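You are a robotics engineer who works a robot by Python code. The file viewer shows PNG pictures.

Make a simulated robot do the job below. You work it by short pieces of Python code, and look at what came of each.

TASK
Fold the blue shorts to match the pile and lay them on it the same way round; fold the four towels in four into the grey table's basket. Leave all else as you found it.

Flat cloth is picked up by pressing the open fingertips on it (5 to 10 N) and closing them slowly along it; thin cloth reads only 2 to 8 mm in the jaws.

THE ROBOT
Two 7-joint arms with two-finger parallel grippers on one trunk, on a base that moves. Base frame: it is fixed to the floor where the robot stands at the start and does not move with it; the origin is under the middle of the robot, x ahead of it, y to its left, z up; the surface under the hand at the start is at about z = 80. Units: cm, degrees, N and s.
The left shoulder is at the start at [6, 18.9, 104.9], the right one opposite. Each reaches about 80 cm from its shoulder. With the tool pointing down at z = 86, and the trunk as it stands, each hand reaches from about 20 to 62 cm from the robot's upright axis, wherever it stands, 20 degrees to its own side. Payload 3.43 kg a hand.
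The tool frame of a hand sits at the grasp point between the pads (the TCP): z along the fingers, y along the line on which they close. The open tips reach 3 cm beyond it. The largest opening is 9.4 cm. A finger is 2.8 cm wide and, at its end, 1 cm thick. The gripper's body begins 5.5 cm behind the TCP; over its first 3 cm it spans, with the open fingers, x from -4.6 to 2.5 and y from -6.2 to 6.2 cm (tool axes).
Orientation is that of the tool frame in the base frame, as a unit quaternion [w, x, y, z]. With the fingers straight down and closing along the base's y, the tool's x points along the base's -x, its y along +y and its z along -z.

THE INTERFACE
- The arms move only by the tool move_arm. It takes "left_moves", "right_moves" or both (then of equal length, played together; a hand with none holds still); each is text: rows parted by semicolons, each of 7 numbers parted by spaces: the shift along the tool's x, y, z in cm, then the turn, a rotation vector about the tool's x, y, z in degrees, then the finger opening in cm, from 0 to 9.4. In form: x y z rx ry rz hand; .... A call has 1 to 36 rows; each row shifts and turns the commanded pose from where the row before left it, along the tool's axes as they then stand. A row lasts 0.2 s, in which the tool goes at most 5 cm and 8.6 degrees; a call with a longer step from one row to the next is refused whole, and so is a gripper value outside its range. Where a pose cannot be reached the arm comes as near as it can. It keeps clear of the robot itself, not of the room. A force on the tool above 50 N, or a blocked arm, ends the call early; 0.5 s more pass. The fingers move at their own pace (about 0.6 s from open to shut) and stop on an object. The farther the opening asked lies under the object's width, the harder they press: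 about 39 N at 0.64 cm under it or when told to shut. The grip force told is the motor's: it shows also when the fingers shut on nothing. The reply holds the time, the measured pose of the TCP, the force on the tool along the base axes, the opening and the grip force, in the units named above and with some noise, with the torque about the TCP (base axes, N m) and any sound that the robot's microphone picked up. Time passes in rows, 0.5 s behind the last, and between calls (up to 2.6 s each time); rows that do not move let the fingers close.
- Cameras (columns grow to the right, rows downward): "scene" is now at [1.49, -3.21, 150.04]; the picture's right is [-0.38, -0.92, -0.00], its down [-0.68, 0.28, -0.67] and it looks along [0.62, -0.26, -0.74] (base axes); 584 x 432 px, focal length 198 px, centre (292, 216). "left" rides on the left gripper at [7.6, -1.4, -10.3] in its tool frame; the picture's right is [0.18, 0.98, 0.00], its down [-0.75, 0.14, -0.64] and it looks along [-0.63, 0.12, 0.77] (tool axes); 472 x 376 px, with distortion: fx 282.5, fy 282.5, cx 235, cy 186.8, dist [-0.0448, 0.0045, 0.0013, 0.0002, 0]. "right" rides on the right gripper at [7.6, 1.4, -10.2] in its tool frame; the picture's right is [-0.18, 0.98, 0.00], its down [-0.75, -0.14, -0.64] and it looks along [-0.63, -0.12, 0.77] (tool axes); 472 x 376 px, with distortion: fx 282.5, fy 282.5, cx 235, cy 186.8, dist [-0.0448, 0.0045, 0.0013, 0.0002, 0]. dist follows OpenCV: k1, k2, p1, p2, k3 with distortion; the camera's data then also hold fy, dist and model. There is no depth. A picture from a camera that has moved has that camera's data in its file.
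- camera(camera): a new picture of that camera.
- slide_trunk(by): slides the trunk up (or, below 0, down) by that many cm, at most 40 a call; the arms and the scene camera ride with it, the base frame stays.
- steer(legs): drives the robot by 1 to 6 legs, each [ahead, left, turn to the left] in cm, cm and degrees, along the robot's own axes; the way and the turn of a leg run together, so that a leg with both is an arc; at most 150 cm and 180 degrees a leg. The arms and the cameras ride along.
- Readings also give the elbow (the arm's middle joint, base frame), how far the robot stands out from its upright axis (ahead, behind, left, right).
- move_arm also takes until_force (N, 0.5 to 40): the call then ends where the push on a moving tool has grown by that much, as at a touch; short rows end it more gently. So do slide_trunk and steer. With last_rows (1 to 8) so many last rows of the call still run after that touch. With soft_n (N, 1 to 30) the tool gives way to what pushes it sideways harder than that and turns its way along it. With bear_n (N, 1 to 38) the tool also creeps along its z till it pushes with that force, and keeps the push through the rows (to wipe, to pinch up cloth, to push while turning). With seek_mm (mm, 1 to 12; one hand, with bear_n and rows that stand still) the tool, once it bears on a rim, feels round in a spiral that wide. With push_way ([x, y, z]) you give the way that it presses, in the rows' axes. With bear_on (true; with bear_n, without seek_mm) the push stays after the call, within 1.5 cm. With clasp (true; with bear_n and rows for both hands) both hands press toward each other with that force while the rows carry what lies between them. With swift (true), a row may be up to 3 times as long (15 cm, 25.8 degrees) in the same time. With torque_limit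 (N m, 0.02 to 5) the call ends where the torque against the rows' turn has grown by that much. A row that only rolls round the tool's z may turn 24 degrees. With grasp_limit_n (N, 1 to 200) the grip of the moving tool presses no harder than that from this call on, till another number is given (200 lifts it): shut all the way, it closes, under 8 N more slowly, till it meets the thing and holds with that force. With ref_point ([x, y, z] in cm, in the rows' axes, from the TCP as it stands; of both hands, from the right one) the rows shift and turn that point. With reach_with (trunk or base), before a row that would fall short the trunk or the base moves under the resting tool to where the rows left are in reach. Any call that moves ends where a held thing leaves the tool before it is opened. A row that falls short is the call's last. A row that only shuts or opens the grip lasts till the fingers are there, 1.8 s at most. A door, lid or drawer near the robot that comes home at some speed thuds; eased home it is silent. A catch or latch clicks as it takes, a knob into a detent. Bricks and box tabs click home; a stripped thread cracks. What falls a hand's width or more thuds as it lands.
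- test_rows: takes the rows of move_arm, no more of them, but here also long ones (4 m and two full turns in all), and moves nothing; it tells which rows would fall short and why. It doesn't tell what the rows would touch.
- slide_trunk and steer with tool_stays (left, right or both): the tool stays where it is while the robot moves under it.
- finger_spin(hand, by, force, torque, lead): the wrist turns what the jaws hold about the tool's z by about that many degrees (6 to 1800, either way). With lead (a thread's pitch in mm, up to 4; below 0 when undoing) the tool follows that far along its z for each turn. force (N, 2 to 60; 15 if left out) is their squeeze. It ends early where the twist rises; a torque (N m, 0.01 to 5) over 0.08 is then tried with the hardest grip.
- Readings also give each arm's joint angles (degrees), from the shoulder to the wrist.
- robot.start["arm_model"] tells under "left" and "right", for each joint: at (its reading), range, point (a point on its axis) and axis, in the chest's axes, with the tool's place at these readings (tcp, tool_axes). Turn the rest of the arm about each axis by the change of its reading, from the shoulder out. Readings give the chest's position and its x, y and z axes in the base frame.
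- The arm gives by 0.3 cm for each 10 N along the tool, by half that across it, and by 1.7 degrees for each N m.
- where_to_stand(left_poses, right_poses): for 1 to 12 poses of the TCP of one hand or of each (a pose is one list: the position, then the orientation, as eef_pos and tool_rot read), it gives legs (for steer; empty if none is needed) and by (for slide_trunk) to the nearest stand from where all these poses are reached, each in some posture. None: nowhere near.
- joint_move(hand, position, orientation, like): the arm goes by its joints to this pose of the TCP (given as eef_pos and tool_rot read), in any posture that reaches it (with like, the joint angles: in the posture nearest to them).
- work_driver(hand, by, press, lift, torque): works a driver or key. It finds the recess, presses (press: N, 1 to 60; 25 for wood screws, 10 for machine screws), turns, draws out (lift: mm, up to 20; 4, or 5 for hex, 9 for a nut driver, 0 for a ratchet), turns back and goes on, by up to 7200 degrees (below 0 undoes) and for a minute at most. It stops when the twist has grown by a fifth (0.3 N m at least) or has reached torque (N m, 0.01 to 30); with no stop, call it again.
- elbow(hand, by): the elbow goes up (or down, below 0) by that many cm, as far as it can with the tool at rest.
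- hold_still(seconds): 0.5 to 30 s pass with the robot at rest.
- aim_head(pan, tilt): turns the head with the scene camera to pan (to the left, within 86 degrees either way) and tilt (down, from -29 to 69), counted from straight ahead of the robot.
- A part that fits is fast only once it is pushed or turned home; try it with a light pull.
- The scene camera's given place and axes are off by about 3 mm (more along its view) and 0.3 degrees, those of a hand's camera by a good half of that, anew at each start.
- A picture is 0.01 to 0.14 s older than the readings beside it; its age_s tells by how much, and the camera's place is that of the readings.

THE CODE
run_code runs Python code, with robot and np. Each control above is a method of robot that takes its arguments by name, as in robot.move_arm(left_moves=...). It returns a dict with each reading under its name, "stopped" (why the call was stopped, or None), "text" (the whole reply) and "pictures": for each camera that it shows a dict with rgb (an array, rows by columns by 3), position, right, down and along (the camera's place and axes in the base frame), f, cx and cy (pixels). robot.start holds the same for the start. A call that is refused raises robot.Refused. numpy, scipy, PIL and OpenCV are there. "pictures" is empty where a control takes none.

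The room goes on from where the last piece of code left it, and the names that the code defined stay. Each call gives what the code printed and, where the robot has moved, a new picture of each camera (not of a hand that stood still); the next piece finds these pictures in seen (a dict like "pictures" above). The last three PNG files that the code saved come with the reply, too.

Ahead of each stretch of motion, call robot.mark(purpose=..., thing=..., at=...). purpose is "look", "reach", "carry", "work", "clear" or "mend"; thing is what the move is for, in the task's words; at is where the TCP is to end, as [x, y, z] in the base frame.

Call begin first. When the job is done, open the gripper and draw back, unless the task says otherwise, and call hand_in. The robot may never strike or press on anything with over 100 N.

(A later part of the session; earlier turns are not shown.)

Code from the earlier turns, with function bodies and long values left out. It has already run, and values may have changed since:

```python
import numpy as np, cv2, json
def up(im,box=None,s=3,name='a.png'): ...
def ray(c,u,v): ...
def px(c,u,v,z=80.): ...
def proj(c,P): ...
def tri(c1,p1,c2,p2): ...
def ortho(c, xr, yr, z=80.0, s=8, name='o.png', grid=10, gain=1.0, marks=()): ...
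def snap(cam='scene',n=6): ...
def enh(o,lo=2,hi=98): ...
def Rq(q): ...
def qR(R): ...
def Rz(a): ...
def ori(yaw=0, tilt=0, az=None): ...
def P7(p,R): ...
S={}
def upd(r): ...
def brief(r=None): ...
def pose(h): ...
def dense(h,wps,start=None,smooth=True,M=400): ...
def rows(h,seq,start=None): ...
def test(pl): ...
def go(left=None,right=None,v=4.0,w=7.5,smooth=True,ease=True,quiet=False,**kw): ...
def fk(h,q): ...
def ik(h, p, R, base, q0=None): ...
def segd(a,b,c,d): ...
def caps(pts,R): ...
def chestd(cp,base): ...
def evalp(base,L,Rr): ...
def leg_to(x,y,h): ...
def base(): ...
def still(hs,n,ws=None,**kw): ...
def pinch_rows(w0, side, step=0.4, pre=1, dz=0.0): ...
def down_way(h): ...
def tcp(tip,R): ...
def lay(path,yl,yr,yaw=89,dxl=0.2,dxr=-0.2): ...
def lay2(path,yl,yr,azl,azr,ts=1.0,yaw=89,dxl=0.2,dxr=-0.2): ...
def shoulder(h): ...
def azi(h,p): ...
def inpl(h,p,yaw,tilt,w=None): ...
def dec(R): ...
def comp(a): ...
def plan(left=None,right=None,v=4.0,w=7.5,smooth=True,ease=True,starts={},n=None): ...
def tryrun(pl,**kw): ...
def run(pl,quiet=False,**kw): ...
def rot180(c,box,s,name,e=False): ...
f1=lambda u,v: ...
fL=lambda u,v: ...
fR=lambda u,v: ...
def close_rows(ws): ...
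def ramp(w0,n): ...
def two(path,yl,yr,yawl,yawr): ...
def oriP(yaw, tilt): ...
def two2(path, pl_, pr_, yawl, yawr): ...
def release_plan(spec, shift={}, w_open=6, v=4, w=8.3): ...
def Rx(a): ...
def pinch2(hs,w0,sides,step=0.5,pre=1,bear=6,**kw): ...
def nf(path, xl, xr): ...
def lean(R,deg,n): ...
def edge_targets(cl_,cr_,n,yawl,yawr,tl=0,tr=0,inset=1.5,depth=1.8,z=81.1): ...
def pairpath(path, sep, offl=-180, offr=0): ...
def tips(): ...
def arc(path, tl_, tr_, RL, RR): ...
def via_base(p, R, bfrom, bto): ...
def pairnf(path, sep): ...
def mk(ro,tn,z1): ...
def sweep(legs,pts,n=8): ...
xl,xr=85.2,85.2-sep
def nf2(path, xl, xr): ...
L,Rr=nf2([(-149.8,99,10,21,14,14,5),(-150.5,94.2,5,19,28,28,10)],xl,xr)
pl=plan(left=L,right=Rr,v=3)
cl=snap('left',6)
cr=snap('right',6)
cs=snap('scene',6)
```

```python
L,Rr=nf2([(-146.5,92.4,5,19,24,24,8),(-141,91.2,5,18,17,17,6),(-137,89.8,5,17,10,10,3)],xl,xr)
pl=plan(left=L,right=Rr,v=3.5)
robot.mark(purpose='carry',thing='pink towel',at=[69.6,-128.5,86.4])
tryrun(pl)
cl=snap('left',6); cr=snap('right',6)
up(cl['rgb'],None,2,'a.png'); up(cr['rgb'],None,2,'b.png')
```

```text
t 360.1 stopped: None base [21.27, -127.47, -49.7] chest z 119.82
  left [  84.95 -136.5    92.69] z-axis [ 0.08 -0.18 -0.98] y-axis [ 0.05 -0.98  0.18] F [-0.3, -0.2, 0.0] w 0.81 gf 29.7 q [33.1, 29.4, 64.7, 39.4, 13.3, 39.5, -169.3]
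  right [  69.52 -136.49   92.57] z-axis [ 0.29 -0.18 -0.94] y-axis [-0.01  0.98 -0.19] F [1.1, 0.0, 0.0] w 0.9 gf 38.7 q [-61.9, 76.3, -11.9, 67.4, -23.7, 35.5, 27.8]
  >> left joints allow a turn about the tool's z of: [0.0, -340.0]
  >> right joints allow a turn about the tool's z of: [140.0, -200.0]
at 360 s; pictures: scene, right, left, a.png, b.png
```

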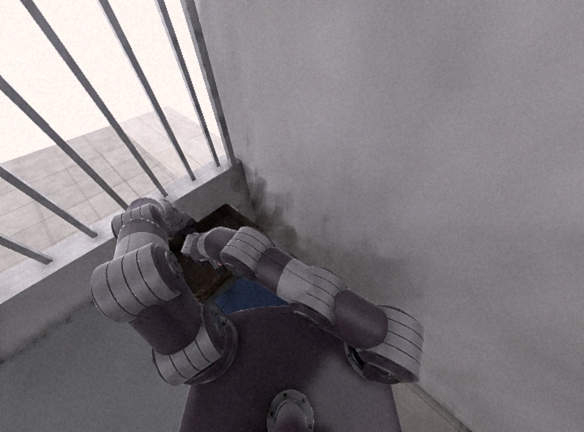

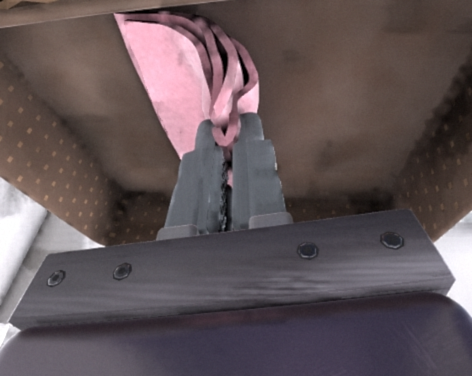

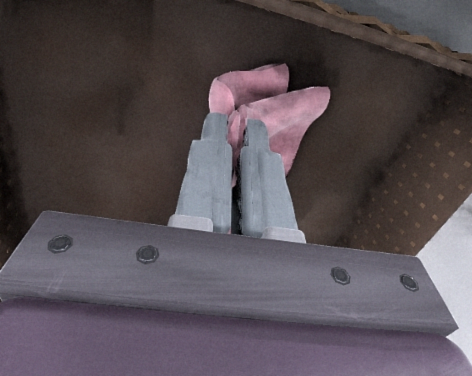

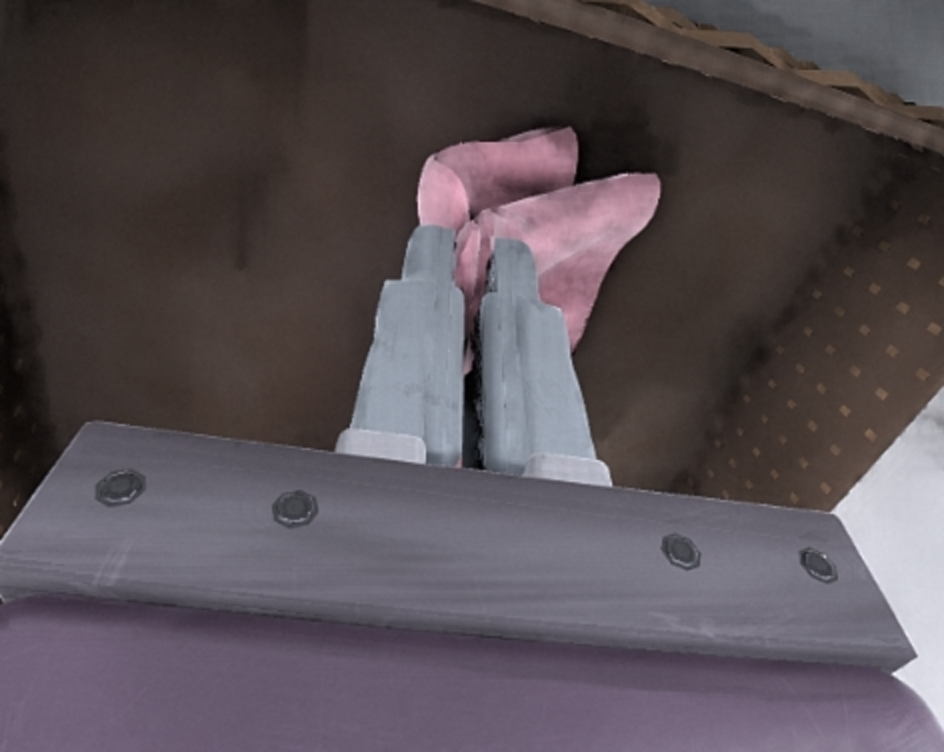

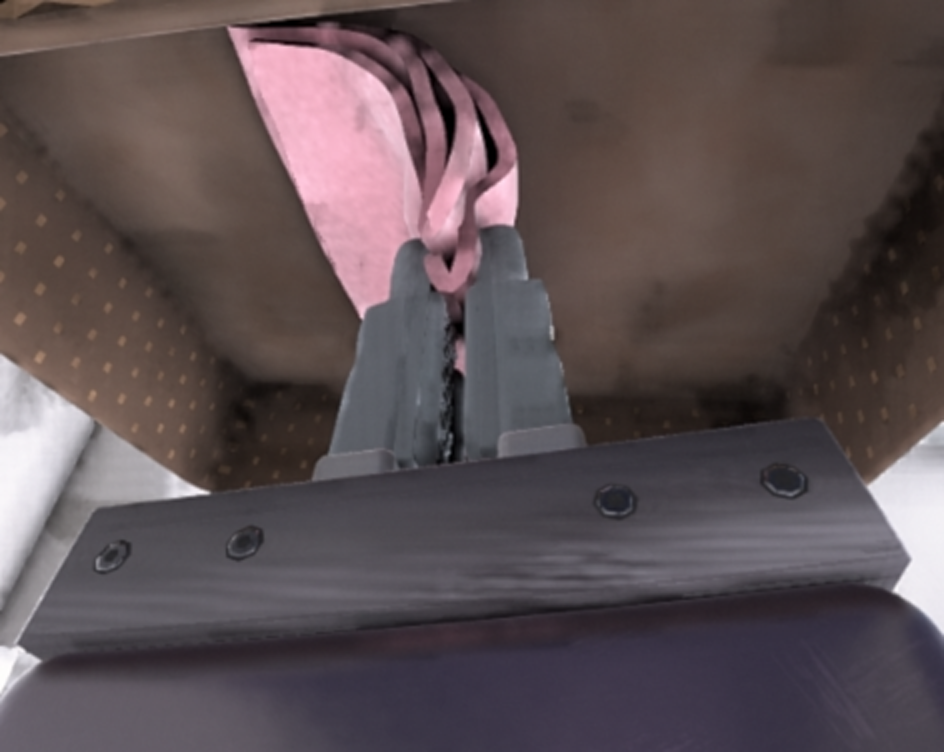

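```python
L,Rr=nf2([(-132,86.6,4,15,3,3,0),(-128.6,83.8,3,14,-3,-3,0)],xl,xr)
pl=plan(left=L,right=Rr,v=3)
tryrun(pl)
cl=snap('left',6); cr=snap('right',6)
up(cl['rgb'],None,2,'a.png'); up(cr['rgb'],None,2,'b.png')
```

```text
t 361.6 stopped: None base [21.27, -127.47, -49.7] chest z 119.82
  left [  84.98 -128.7    86.91] z-axis [ 0.06  0.06 -1.  ] y-axis [-0.   -1.   -0.06] F [-0.2, -0.2, 0.7] w 0.81 gf 29.0 q [36.9, 38.7, 62.8, 37.5, -6.4, 38.5, -162.1]
  right [  69.74 -128.69   86.76] z-axis [ 0.25  0.05 -0.97] y-axis [0.   1.   0.06] F [1.2, -0.7, 1.3] w 0.9 gf 38.3 q [-64.6, 88.7, -12.4, 51.5, -0.8, 37.3, 15.8]
  >> left joints allow a turn about the tool's z of: [10.0, -330.0]
  >> right joints allow a turn about the tool's z of: [150.0, -180.0]
at 362 s; pictures: scene, right, left, a.png, b.png
```

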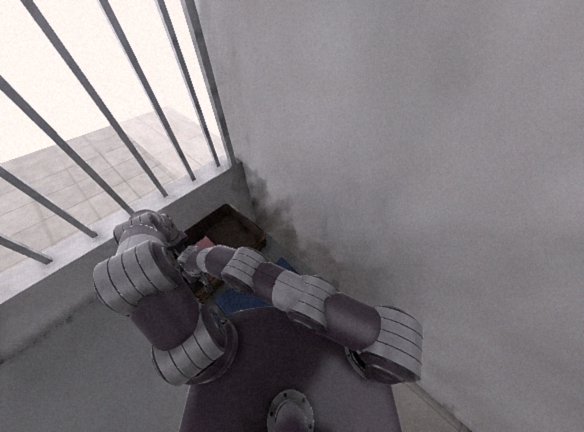

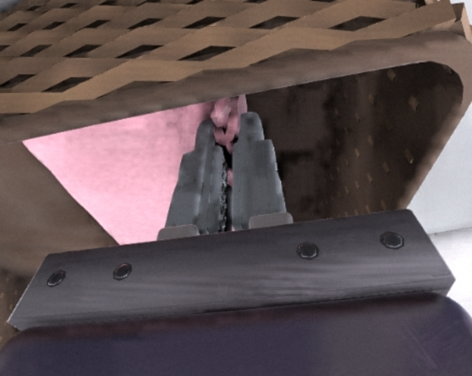

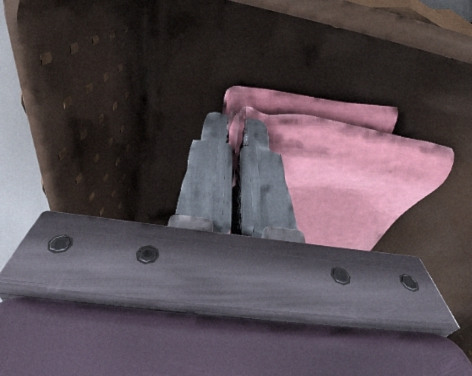

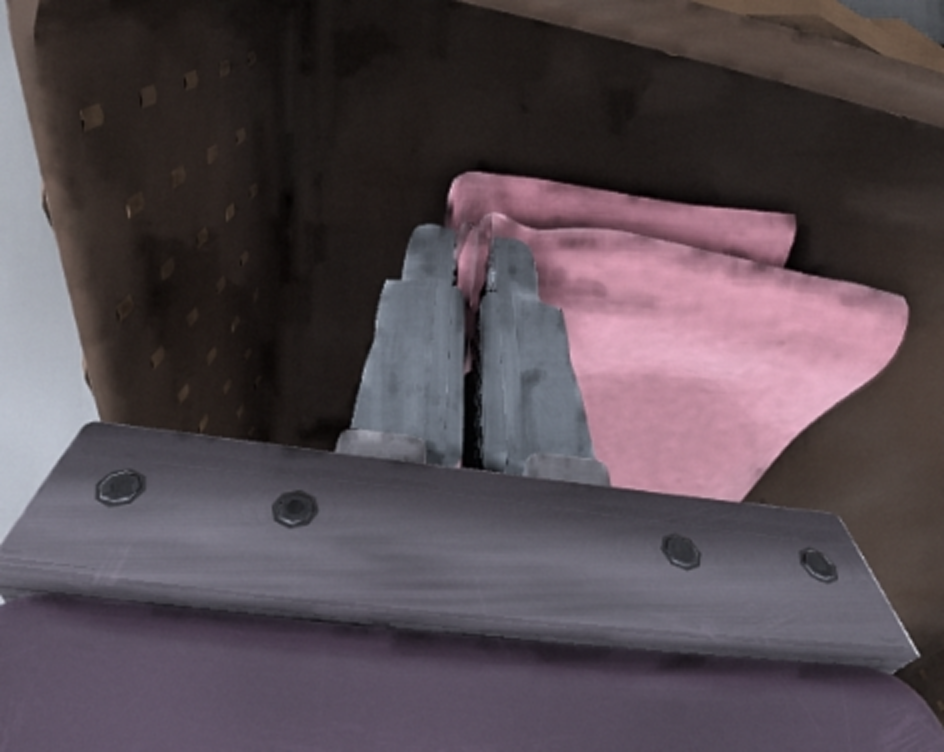

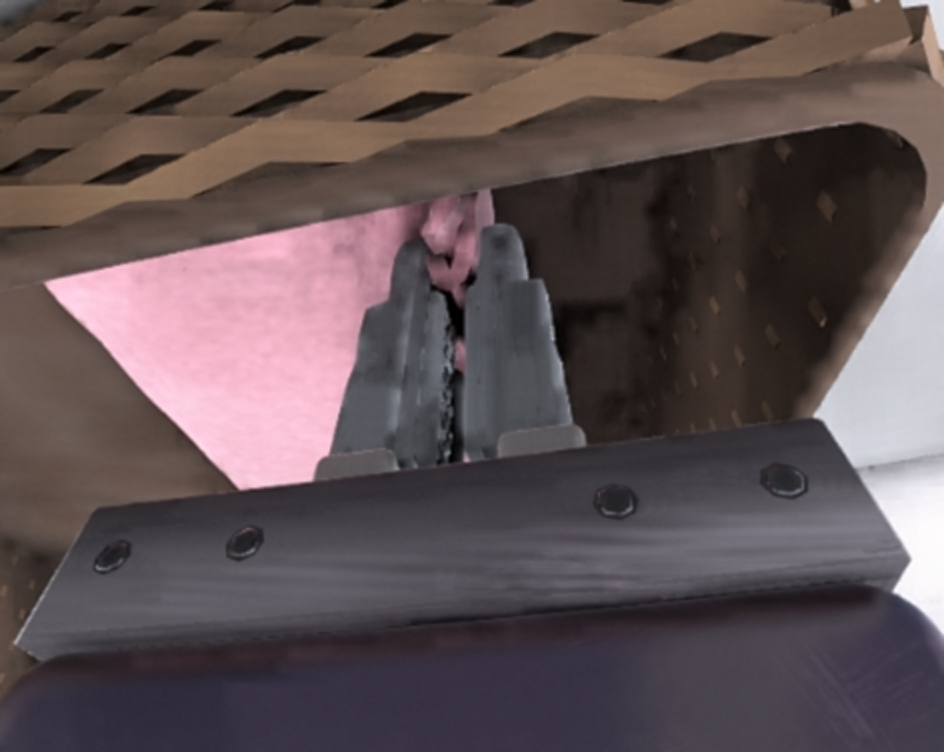

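```python
a,Ra=pose('left'); b,Rb=pose('right')
RFu=ori(-165,12,-10); RNu=ori(-5,16,-5)
pl=release_plan({'left':[(a+[0,2.2,6],Ra,4.2),(np.array([78,-127,104.]),RFu,4.2)],
                 'right':[(b+[0,2.2,6],Rb,4.2),(np.array([61,-134,103.]),RNu,4.2)]},w_open=4.2,shift={'left':[0,1.7,0.5],'right':[0,1.7,0.5]})
robot.mark(purpose='clear',thing='pink towel',at=[61,-134,103])
tryrun(pl)
cl=snap('left',6); cr=snap('right',6)
ortho(cl,(60,92),(-150,-118),82.3,22,'a.png',grid=5); ortho(cr,(60,92),(-150,-118),82.3,22,'b.png',grid=5)
```

```text
t 364.4 stopped: None base [21.27, -127.47, -49.7] chest z 119.76
  left [  78.13 -126.86  103.98] z-axis [ 0.2  -0.04 -0.98] y-axis [ 0.25 -0.96  0.09] F [0.1, -0.8, -0.1] w 4.22 gf 0.0 q [39.2, -9.9, 70.4, 72.9, -0.3, 34.5, -154.0]
  right [  60.96 -134.04  103.02] z-axis [ 0.27 -0.02 -0.96] y-axis [0.09 1.   0.  ] F [0.4, 0.0, 0.2] w 4.19 gf 0.0 q [-63.0, 47.5, -6.6, 95.9, -9.9, 28.2, 26.2]
  >> left joints allow a turn about the tool's z of: [10.0, -320.0]
  >> right joints allow a turn about the tool's z of: [140.0, -200.0]
at 364 s; pictures: scene, right, left, a.png, b.png
```

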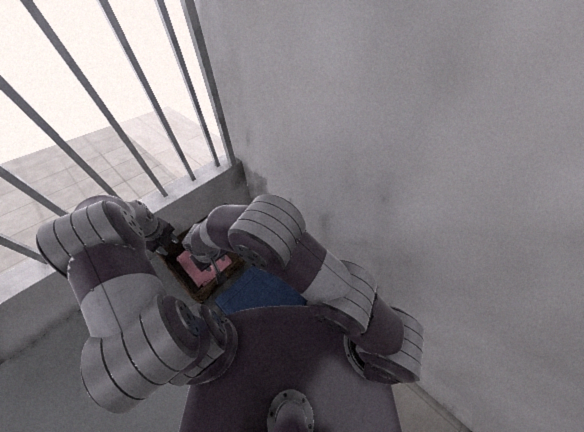

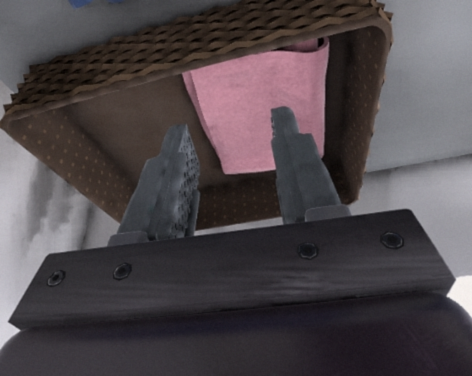

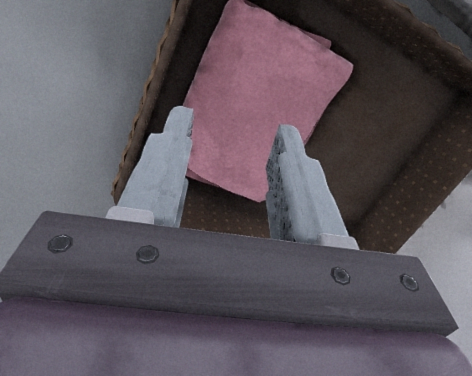

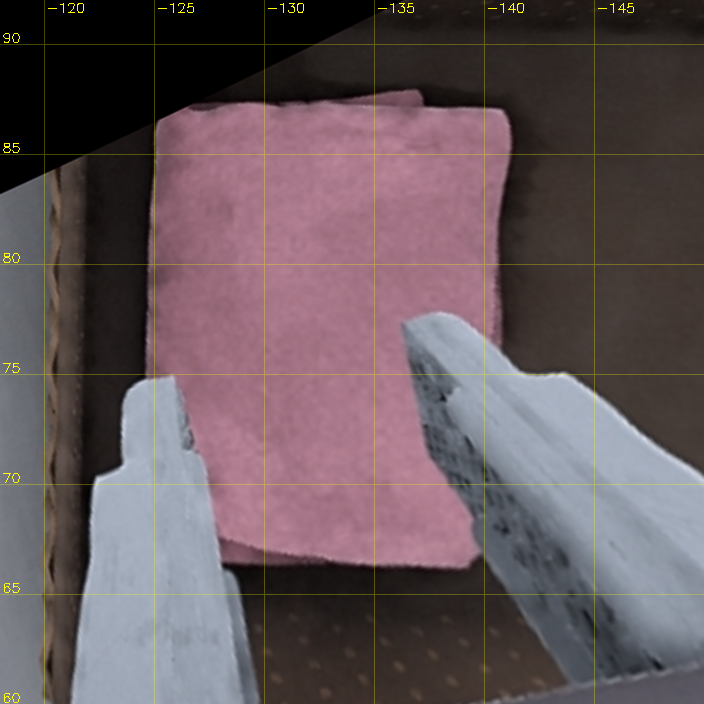

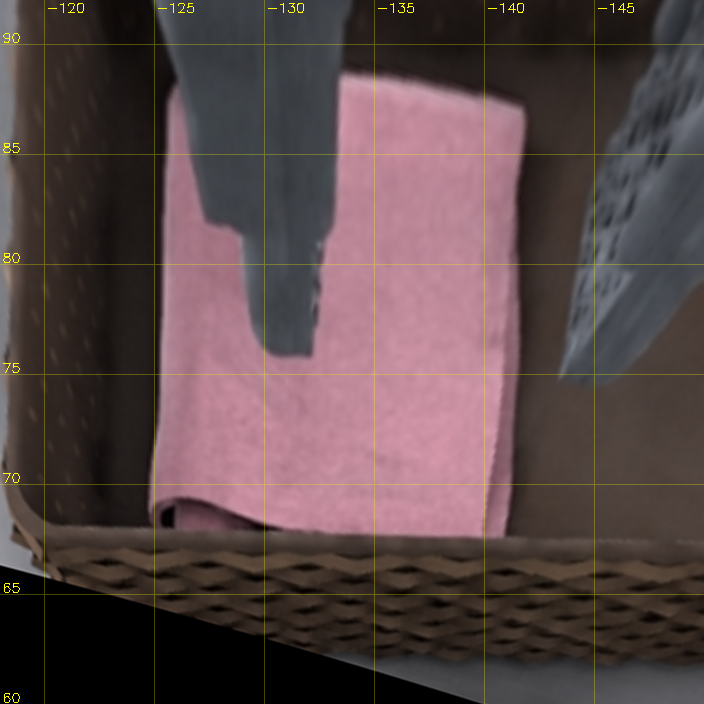

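```python
leg=leg_to(20,-48,0); print(leg)
print(sweep([leg],[seen['left']['position'],S['left_elbow'],S['right_elbow']],4))
robot.mark(purpose='reach',thing='teal towel',at=[51,-22,103])
r=upd(robot.steer(legs=[leg])); brief()
cs=snap('scene',6); up(cs['rgb'],(100,150,400,330),3,'a.png')
```

```text
[-35.66, 73.87, 49.7]
[[  27. -108.  -37.   87.  -90.   56.  -96.   43. -116.]
 [  29.  -88.  -25.   84.  -58.   55.  -70.   46.  -92.]
 [  27.  -67.  -12.   73.  -26.   48.  -44.   44.  -68.]
 [  20.  -48.   -0.   57.    2.   36.  -21.   37.  -45.]]
t 369.2 stopped: None base [20.56, -47.26, -0.4] chest z 119.74
  left [ 57.39  -3.45 103.99] z-axis [ 0.16  0.13 -0.98] y-axis [ 0.9  -0.43  0.09] F [0.1, -0.4, 0.4] w 4.22 gf 0.1 q [39.1, -9.8, 70.3, 72.8, -0.3, 34.7, -153.9]
  right [ 51.66 -21.06 102.99] z-axis [ 0.19  0.19 -0.96] y-axis [-0.7   0.71  0.  ] F [0.2, 0.6, 0.4] w 4.19 gf 0.0 q [-63.0, 47.7, -6.6, 95.6, -9.9, 28.5, 26.3]
  >> cut short: leg 1
at 369 s; pictures: scene, right, left, a.png
```

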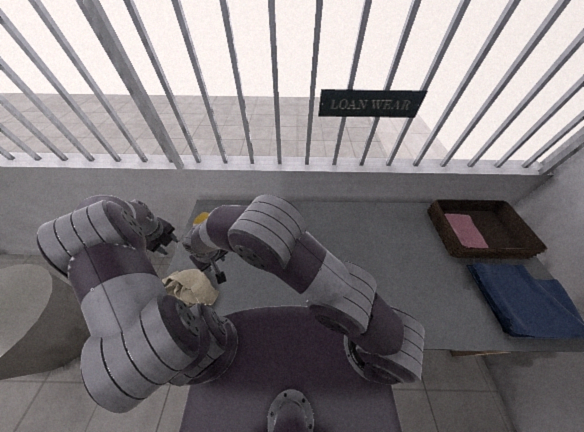

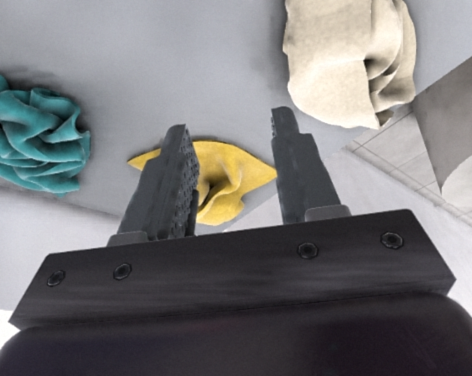

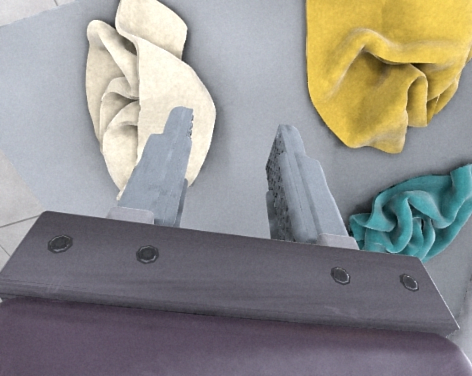

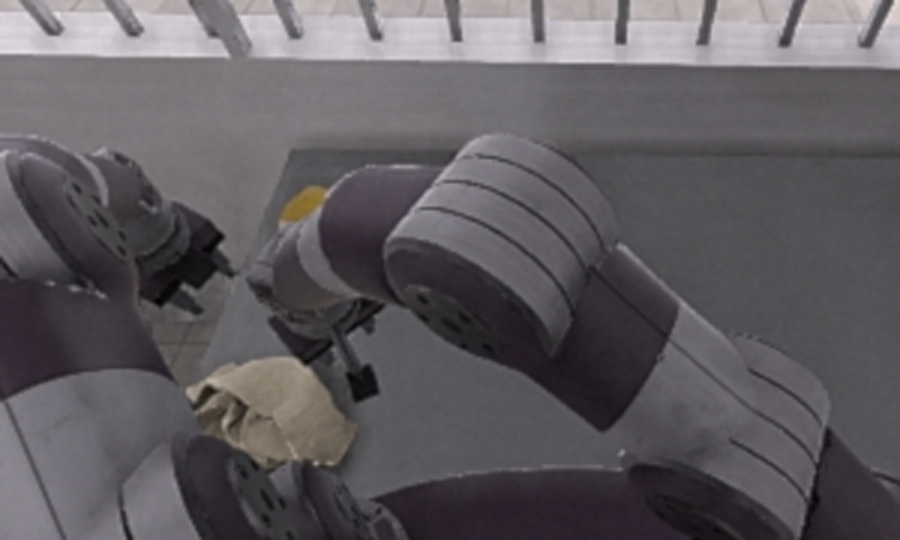

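```python
print(r['text'])
cl=snap('left',8); cr=snap('right',8)
V1l,V1r=cl,cr
up(cl['rgb'],(70,0,240,210),5,'a.png'); up(cl['rgb'],(290,0,472,270),4,'b.png'); up(cr['rgb'],(270,0,430,140),6,'c.png')
```

```text
clock: 369.2
left_eef_pos: [57.39, -3.45, 103.99]
left_tool_rot: [-0.013, 0.841, 0.532, 0.102]
left_force: [0.1, -0.4, 0.4]
left_moment: [0.05, 0.01, 0.01]
left_grip_width: 4.22
left_finger_force: 0.1
left_joint angles: [39.1, -9.8, 70.3, 72.8, -0.3, 34.7, -153.9]
left_elbow: [36.8, -20.23, 140.2]
right_eef_pos: [51.66, -21.06, 102.99]
right_tool_rot: [0.126, -0.375, 0.917, 0.052]
right_force: [0.2, 0.6, 0.4]
right_moment: [-0.08, 0.02, -0.01]
right_grip_width: 4.19
right_finger_force: 0.0
right_joint angles: [-63.0, 47.7, -6.6, 95.6, -9.9, 28.5, 26.3]
right_elbow: [38.01, -43.9, 140.22]
trunk travel left (down, up): [-77.0, 22.0]
robot x, y, heading: [20.56, -47.26, -0.4]
stands out: [41.0, 26.0, 52.0, 28.0]
chest position: [20.79, -46.77, 119.74]
chest axes: [[1.0, -0.0069, -0.0007], [0.0069, 1.0, -0.0023], [0.0007, 0.0023, 1.0]]
head pan, tilt: [0.1, 52.0]
cut short: leg 1
at 369 s; pictures: a.png, b.png, c.png
```

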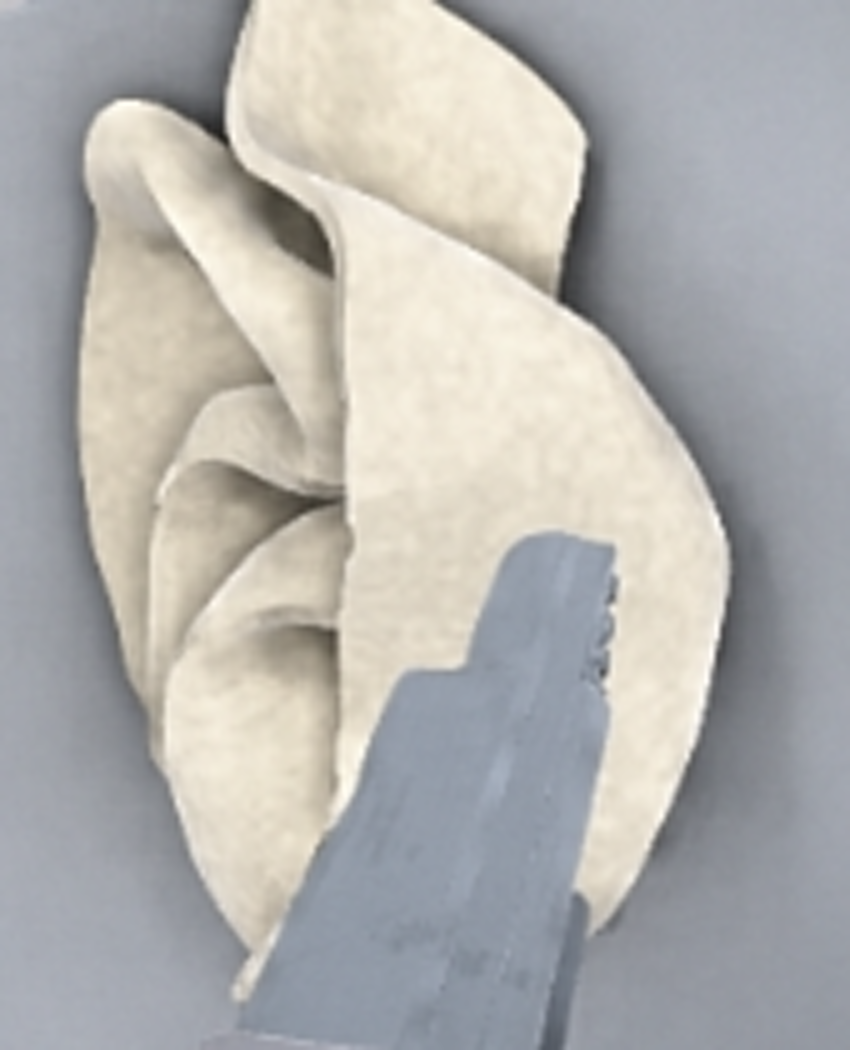

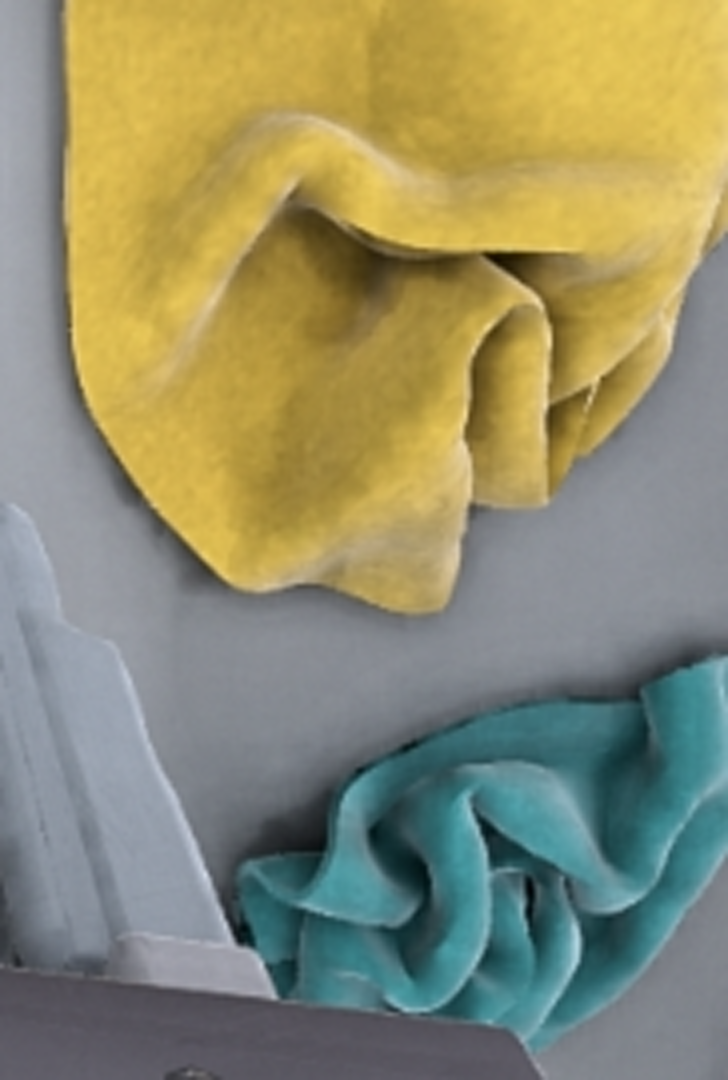

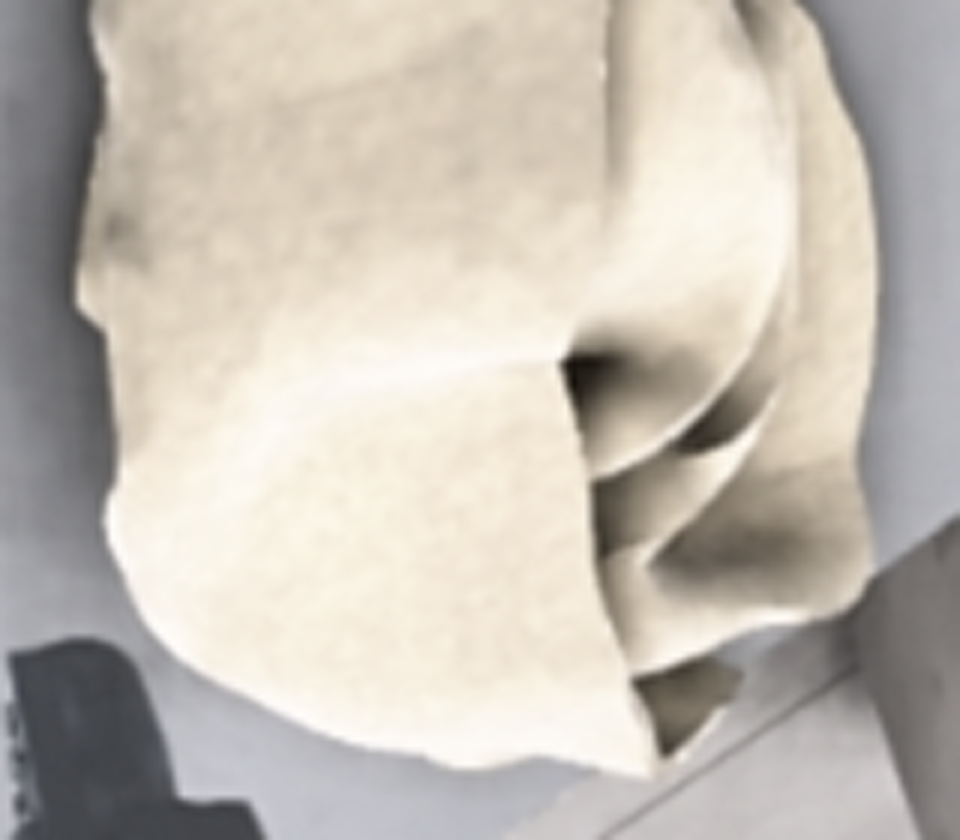

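```python
ortho(cl,(65,100),(-55,10),82,14,'a.png',grid=5); ortho(cr,(65,100),(-55,10),82,14,'b.png',grid=5)
up(cr['rgb'],(0,60,110,210),6,'c.png')
```

```text
at 369 s; pictures: a.png, b.png, c.png
```

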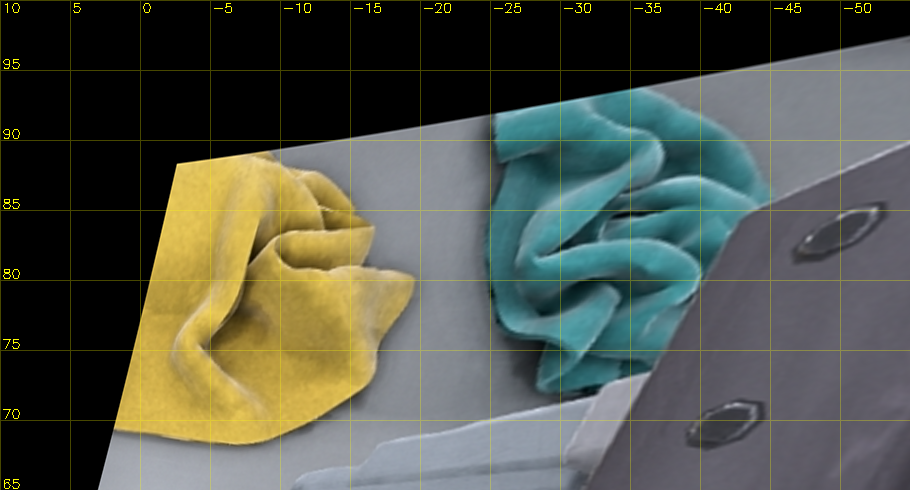

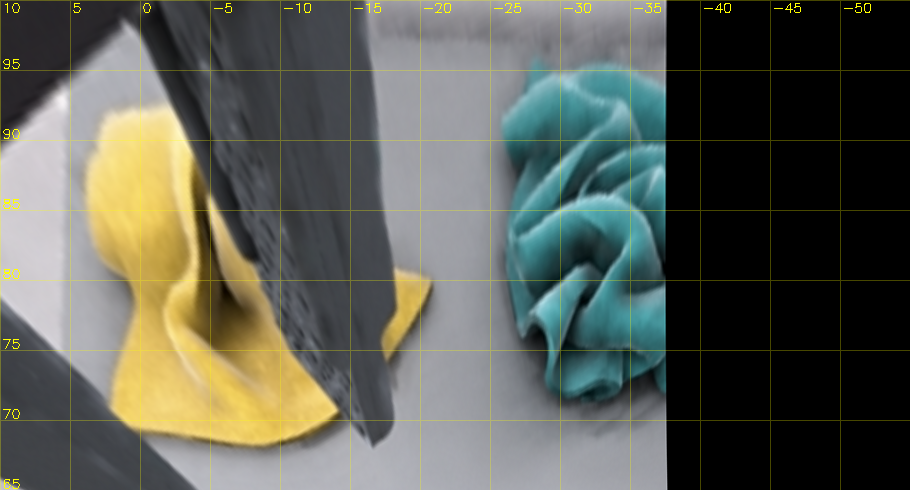

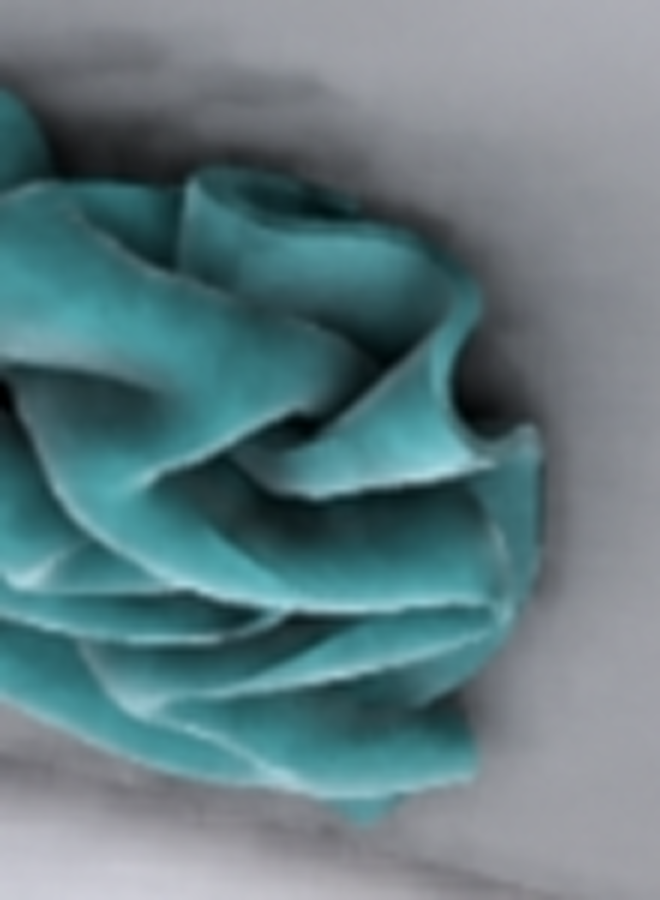

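```python
RL=ori(-95,18,-25); RR=ori(70,14,25)
pL=tcp([81,-26,97],RL); pR=tcp([76,-49,94],RR)
robot.mark(purpose='reach',thing='teal towel',at=[float(x) for x in pR])
pl=plan(left=[(pL,RL,4.2)],right=[(pR,RR,4.2)]); tryrun(pl)
cl=snap('left',8); cr=snap('right',8); cs=snap('scene',6)
up(cl['rgb'],(60,0,420,240),3,'a.png'); up(cr['rgb'],(40,0,400,240),3,'b.png'); ortho(cs,(65,100),(-60,-15),83,20,'c.png',grid=5,gain=1.5)
```

```text
t 371.8 stopped: None base [20.56, -47.26, -0.4] chest z 119.75
  left [ 80.18 -25.7   99.84] z-axis [ 0.28 -0.13 -0.95] y-axis [ 0.96 -0.07  0.29] F [0.4, -0.2, 0.3] w 4.22 gf 0.1 q [6.6, 29.3, 50.1, 47.8, 15.2, 38.2, -112.0]
  right [ 75.44 -49.36  96.93] z-axis [ 0.22  0.11 -0.97] y-axis [-0.92  0.35 -0.17] F [1.0, 0.7, 0.5] w 4.19 gf 0.1 q [-18.5, 53.3, -1.8, 91.4, 4.7, 23.1, -56.1]
  >> left joints allow a turn about the tool's z of: [60.0, -280.0]
  >> right joints allow a turn about the tool's z of: [230.0, -110.0]
at 372 s; pictures: scene, right, left, a.png, b.png, c.png
```

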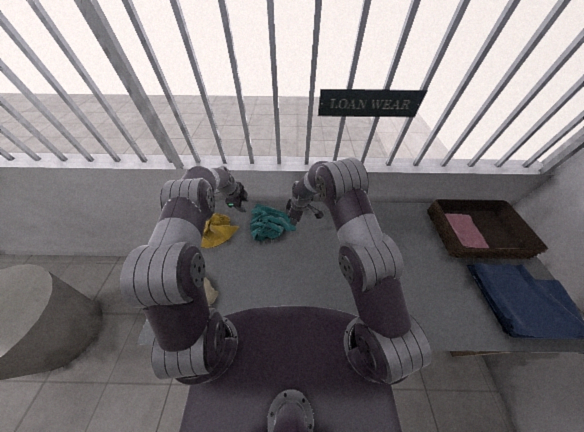

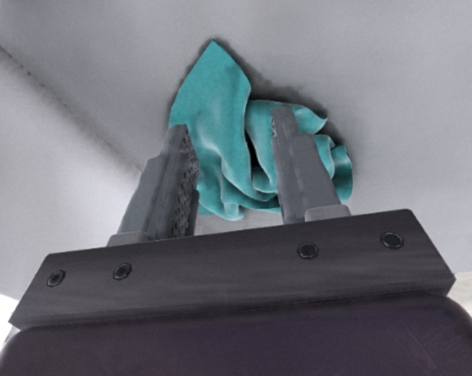

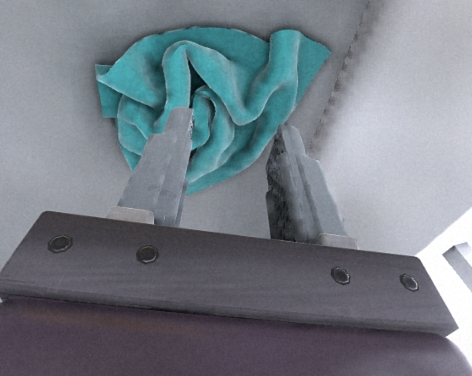

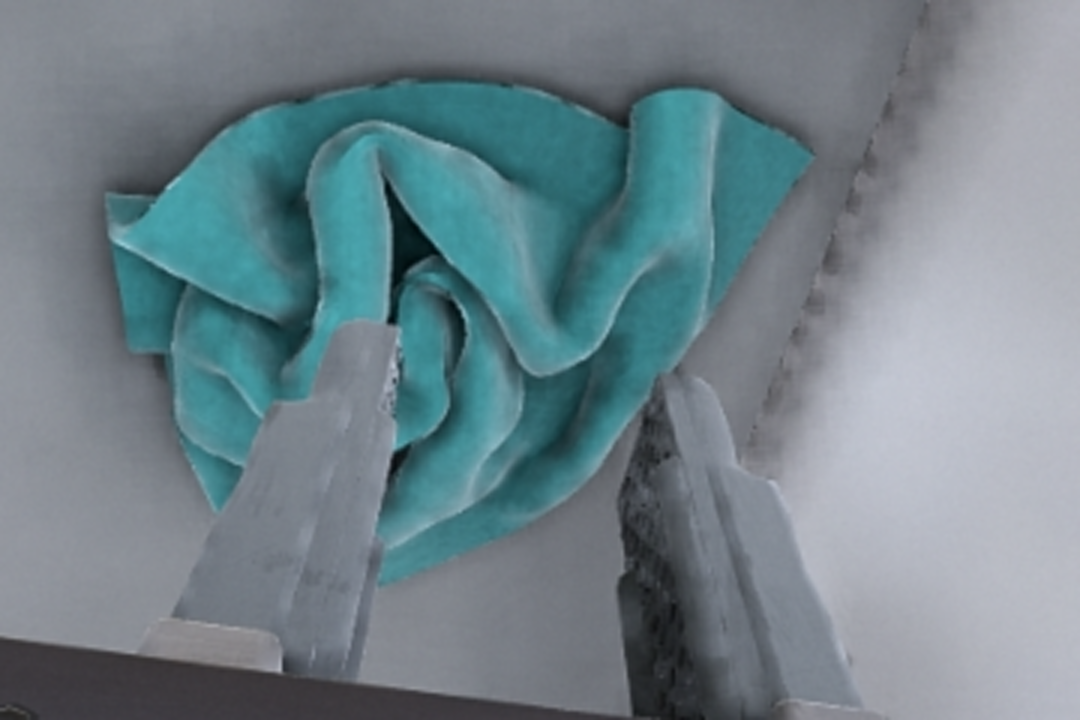

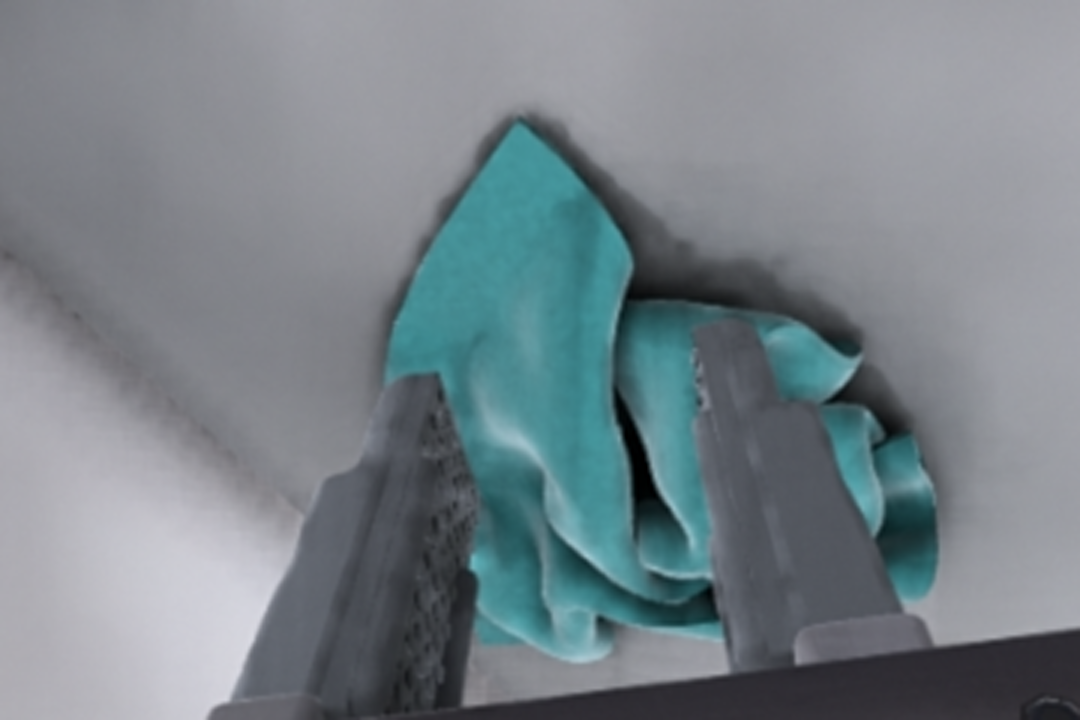

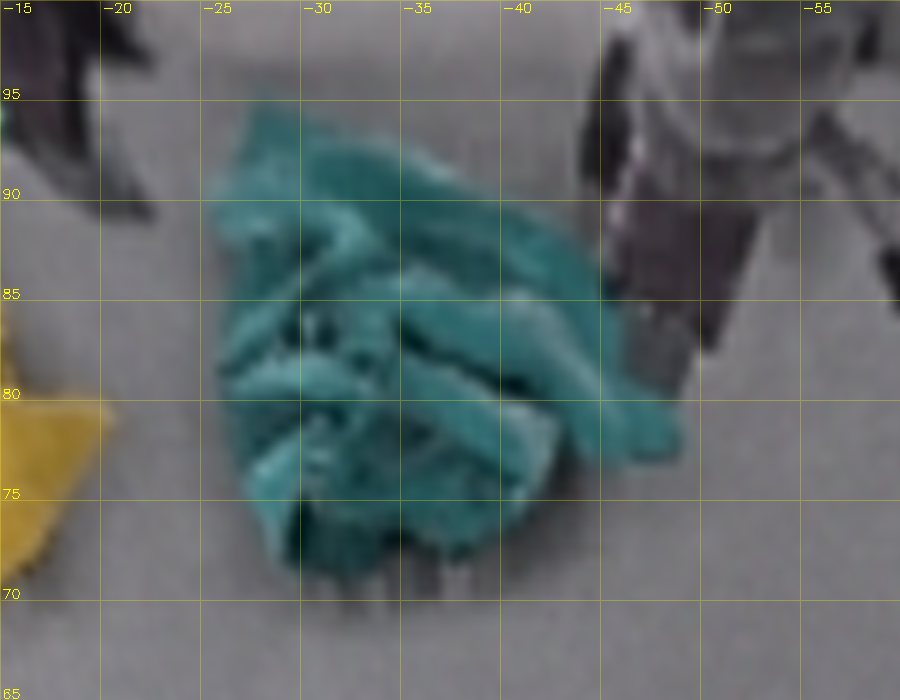

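```python
ortho(cr,(70,92),(-54,-32),80.5,36,'a.png',grid=2); ortho(cl,(80,102),(-46,-20),80.5,32,'b.png',grid=2)
print(px(cr,213,39,80.4),px(cl,331,52,80.4),px(cl,368,0,80.2),px(cl,312,140,80.2))
```

```text
[ 79.70378109 -50.18893052  80.4       ] [ 97.2362311  -28.24337334  80.4       ] [ 99.62614917 -22.89090563  80.2       ] [ 99.43240445 -41.247565    80.2       ]
at 372 s; pictures: a.png, b.png
```

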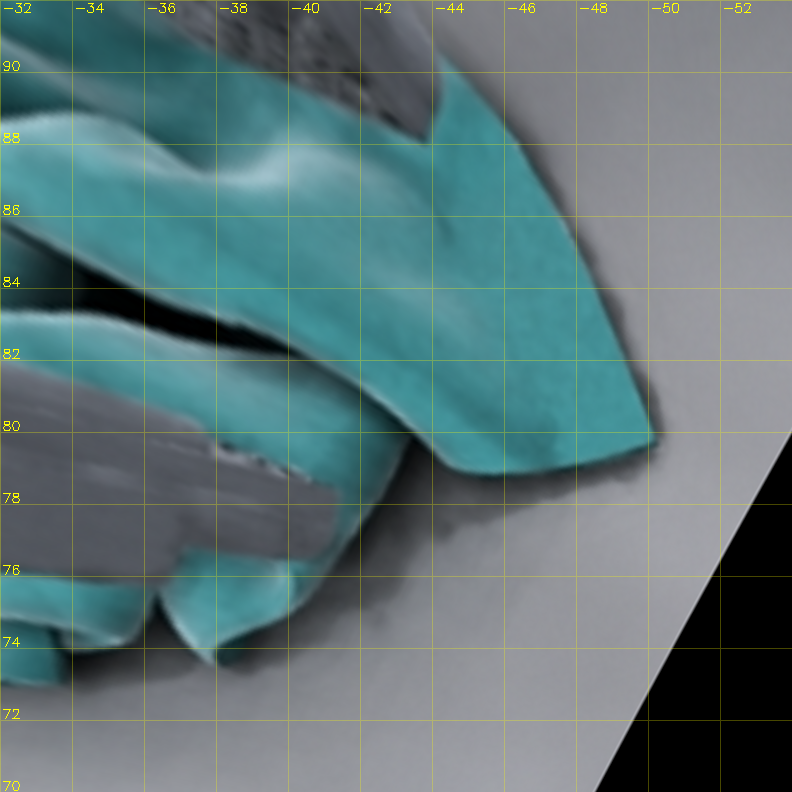

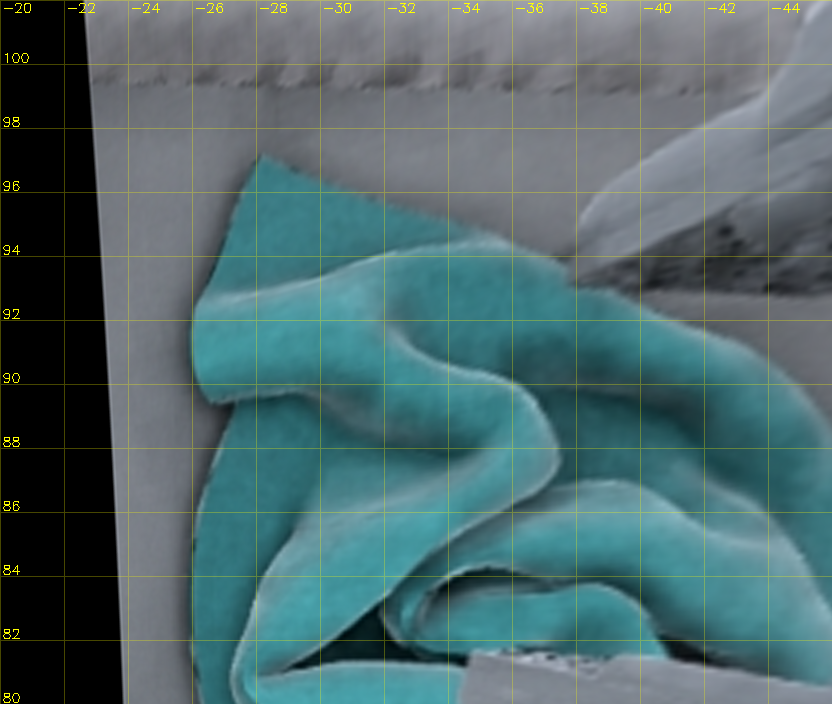

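```python
def corner_target(c,d,side,hand,tilt=14,inset=1.7,depth=1.5,z=81.1,off=None):
    # c corner, d azimuth of the held hem from this corner, side=+1 if the cloth lies to the left of that direction
    e=np.array([np.cos(np.radians(d)),np.sin(np.radians(d)),0]); n=side*np.array([-e[1],e[0],0])
    R=lean(oriP(d,tilt),3,n); p=np.array([c[0],c[1],0])+e*inset+n*depth; p[2]=z
    return tcp(p,R),R,int(np.sign(R[:,1]@n))
pR,RR,sR=corner_target((79.7,-50.2),21,1,'right',16,z=81.3)
print(pR,np.round(ik('right',pR,RR,base())[0]))
robot.mark(purpose='reach',thing='teal towel',at=[float(x) for x in pR])
tryrun(plan(right=[(pR+[-0.5,-0.3,3.5],RR,4.2),(pR,RR,4.2)]))
```

```text
[ 80.0316328  -48.62764386  84.17983296] [-17.  68.  21.  52.  11.  24. -13.]
t 374.3 stopped: None base [20.56, -47.26, -0.4] chest z 119.75
  left [ 80.17 -25.68  99.84] z-axis [ 0.28 -0.13 -0.95] y-axis [ 0.95 -0.07  0.29] F [0.8, -0.3, 0.1] w 4.22 gf 0.0 q [6.6, 29.1, 50.3, 47.9, 15.4, 38.1, -112.2]
  right [ 79.94 -48.59  84.12] z-axis [ 0.24  0.14 -0.96] y-axis [-0.36  0.93  0.05] F [0.5, 0.6, 0.5] w 4.19 gf 0.0 q [-17.0, 76.9, -1.2, 68.5, 11.2, 20.3, -13.9]
  >> right joints allow a turn about the tool's z of: [180.0, -150.0]
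at 374 s; pictures: scene, right
```

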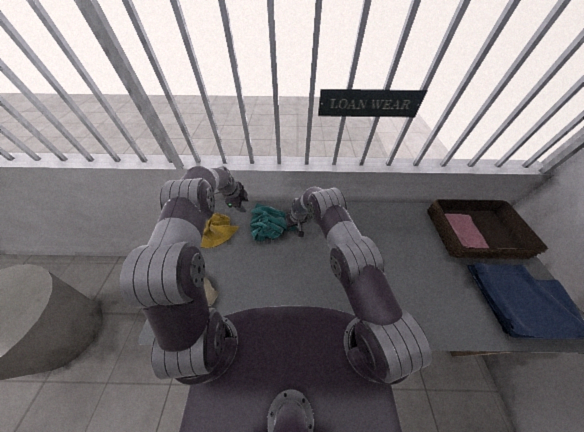

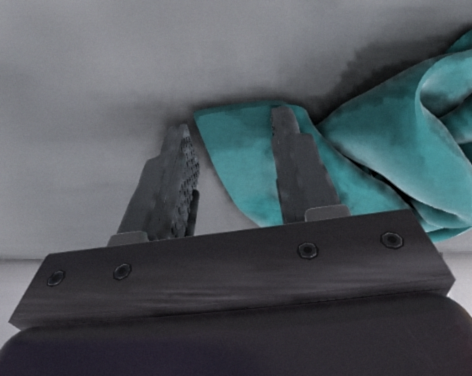

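```python
robot.mark(purpose='work',thing='teal towel',at=[60,-60,87])
r=pinch2(['right'],4.2,[sR],pre=5,bear=7)
if 0.12<S['right_grip_width']<0.9:
    t0=tips()[1]; R2=lean(oriP(32,10),3,(-0.5,0.85))
    RL=oriP(-135,-12); pL=tcp([82,-40,94],RL); a,Ra=pose('left')
    pl=plan(right=[(tcp(t0+[-2,-1.5,2],RR),RR),(tcp([70,-54,84],R2),R2),(tcp([61,-60.5,84],R2),R2)],
            left=[(a+[0,-1,0],Ra),((a+pL)/2,ori(-115,14,0)),(pL,RL)],v=3)
    tryrun(pl)
cl=snap('left',6); cs=snap('scene',6); ortho(cs,(50,100),(-70,-20),81.5,16,'c.png',grid=5,gain=1.5)
```

```text
t 377.0 stopped: None base [20.56, -47.26, -0.4] chest z 119.75
  left [ 80.15 -25.7   99.85] z-axis [ 0.28 -0.13 -0.95] y-axis [ 0.95 -0.07  0.29] F [1.1, -0.2, 0.1] w 4.22 gf 0.1 q [6.6, 29.3, 50.2, 47.8, 15.3, 38.1, -112.2]
  right [ 79.6  -46.91  83.81] z-axis [ 0.24  0.15 -0.96] y-axis [-0.36  0.93  0.05] F [-0.3, -1.5, 9.4] w 0.68 gf 7.1 q [-18.9, 77.8, -1.2, 67.5, 10.6, 20.0, -11.6]
  >> right joints allow a turn about the tool's z of: [180.0, -160.0]
t 380.3 stopped: None base [20.56, -47.26, -0.4] chest z 119.76
  left [ 81.58 -40.38  96.91] z-axis [ 0.15  0.15 -0.98] y-axis [ 0.71 -0.71 -0.  ] F [0.2, -0.1, 0.3] w 4.22 gf 0.0 q [-16.1, 52.5, 29.4, 39.5, -13.3, 53.5, -111.0]
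  right [ 60.57 -60.75  86.75] z-axis [ 0.11  0.14 -0.98] y-axis [-0.53  0.85  0.06] F [0.3, 0.3, 0.4] w 0.4 gf 38.8 q [-4.9, 24.5, 58.0, 86.1, 60.5, 8.2, -86.9]
  >> left joints allow a turn about the tool's z of: [60.0, -280.0]
  >> right joints allow a turn about the tool's z of: [340.0, -120.0]
at 380 s; pictures: scene, right, left, c.png
```

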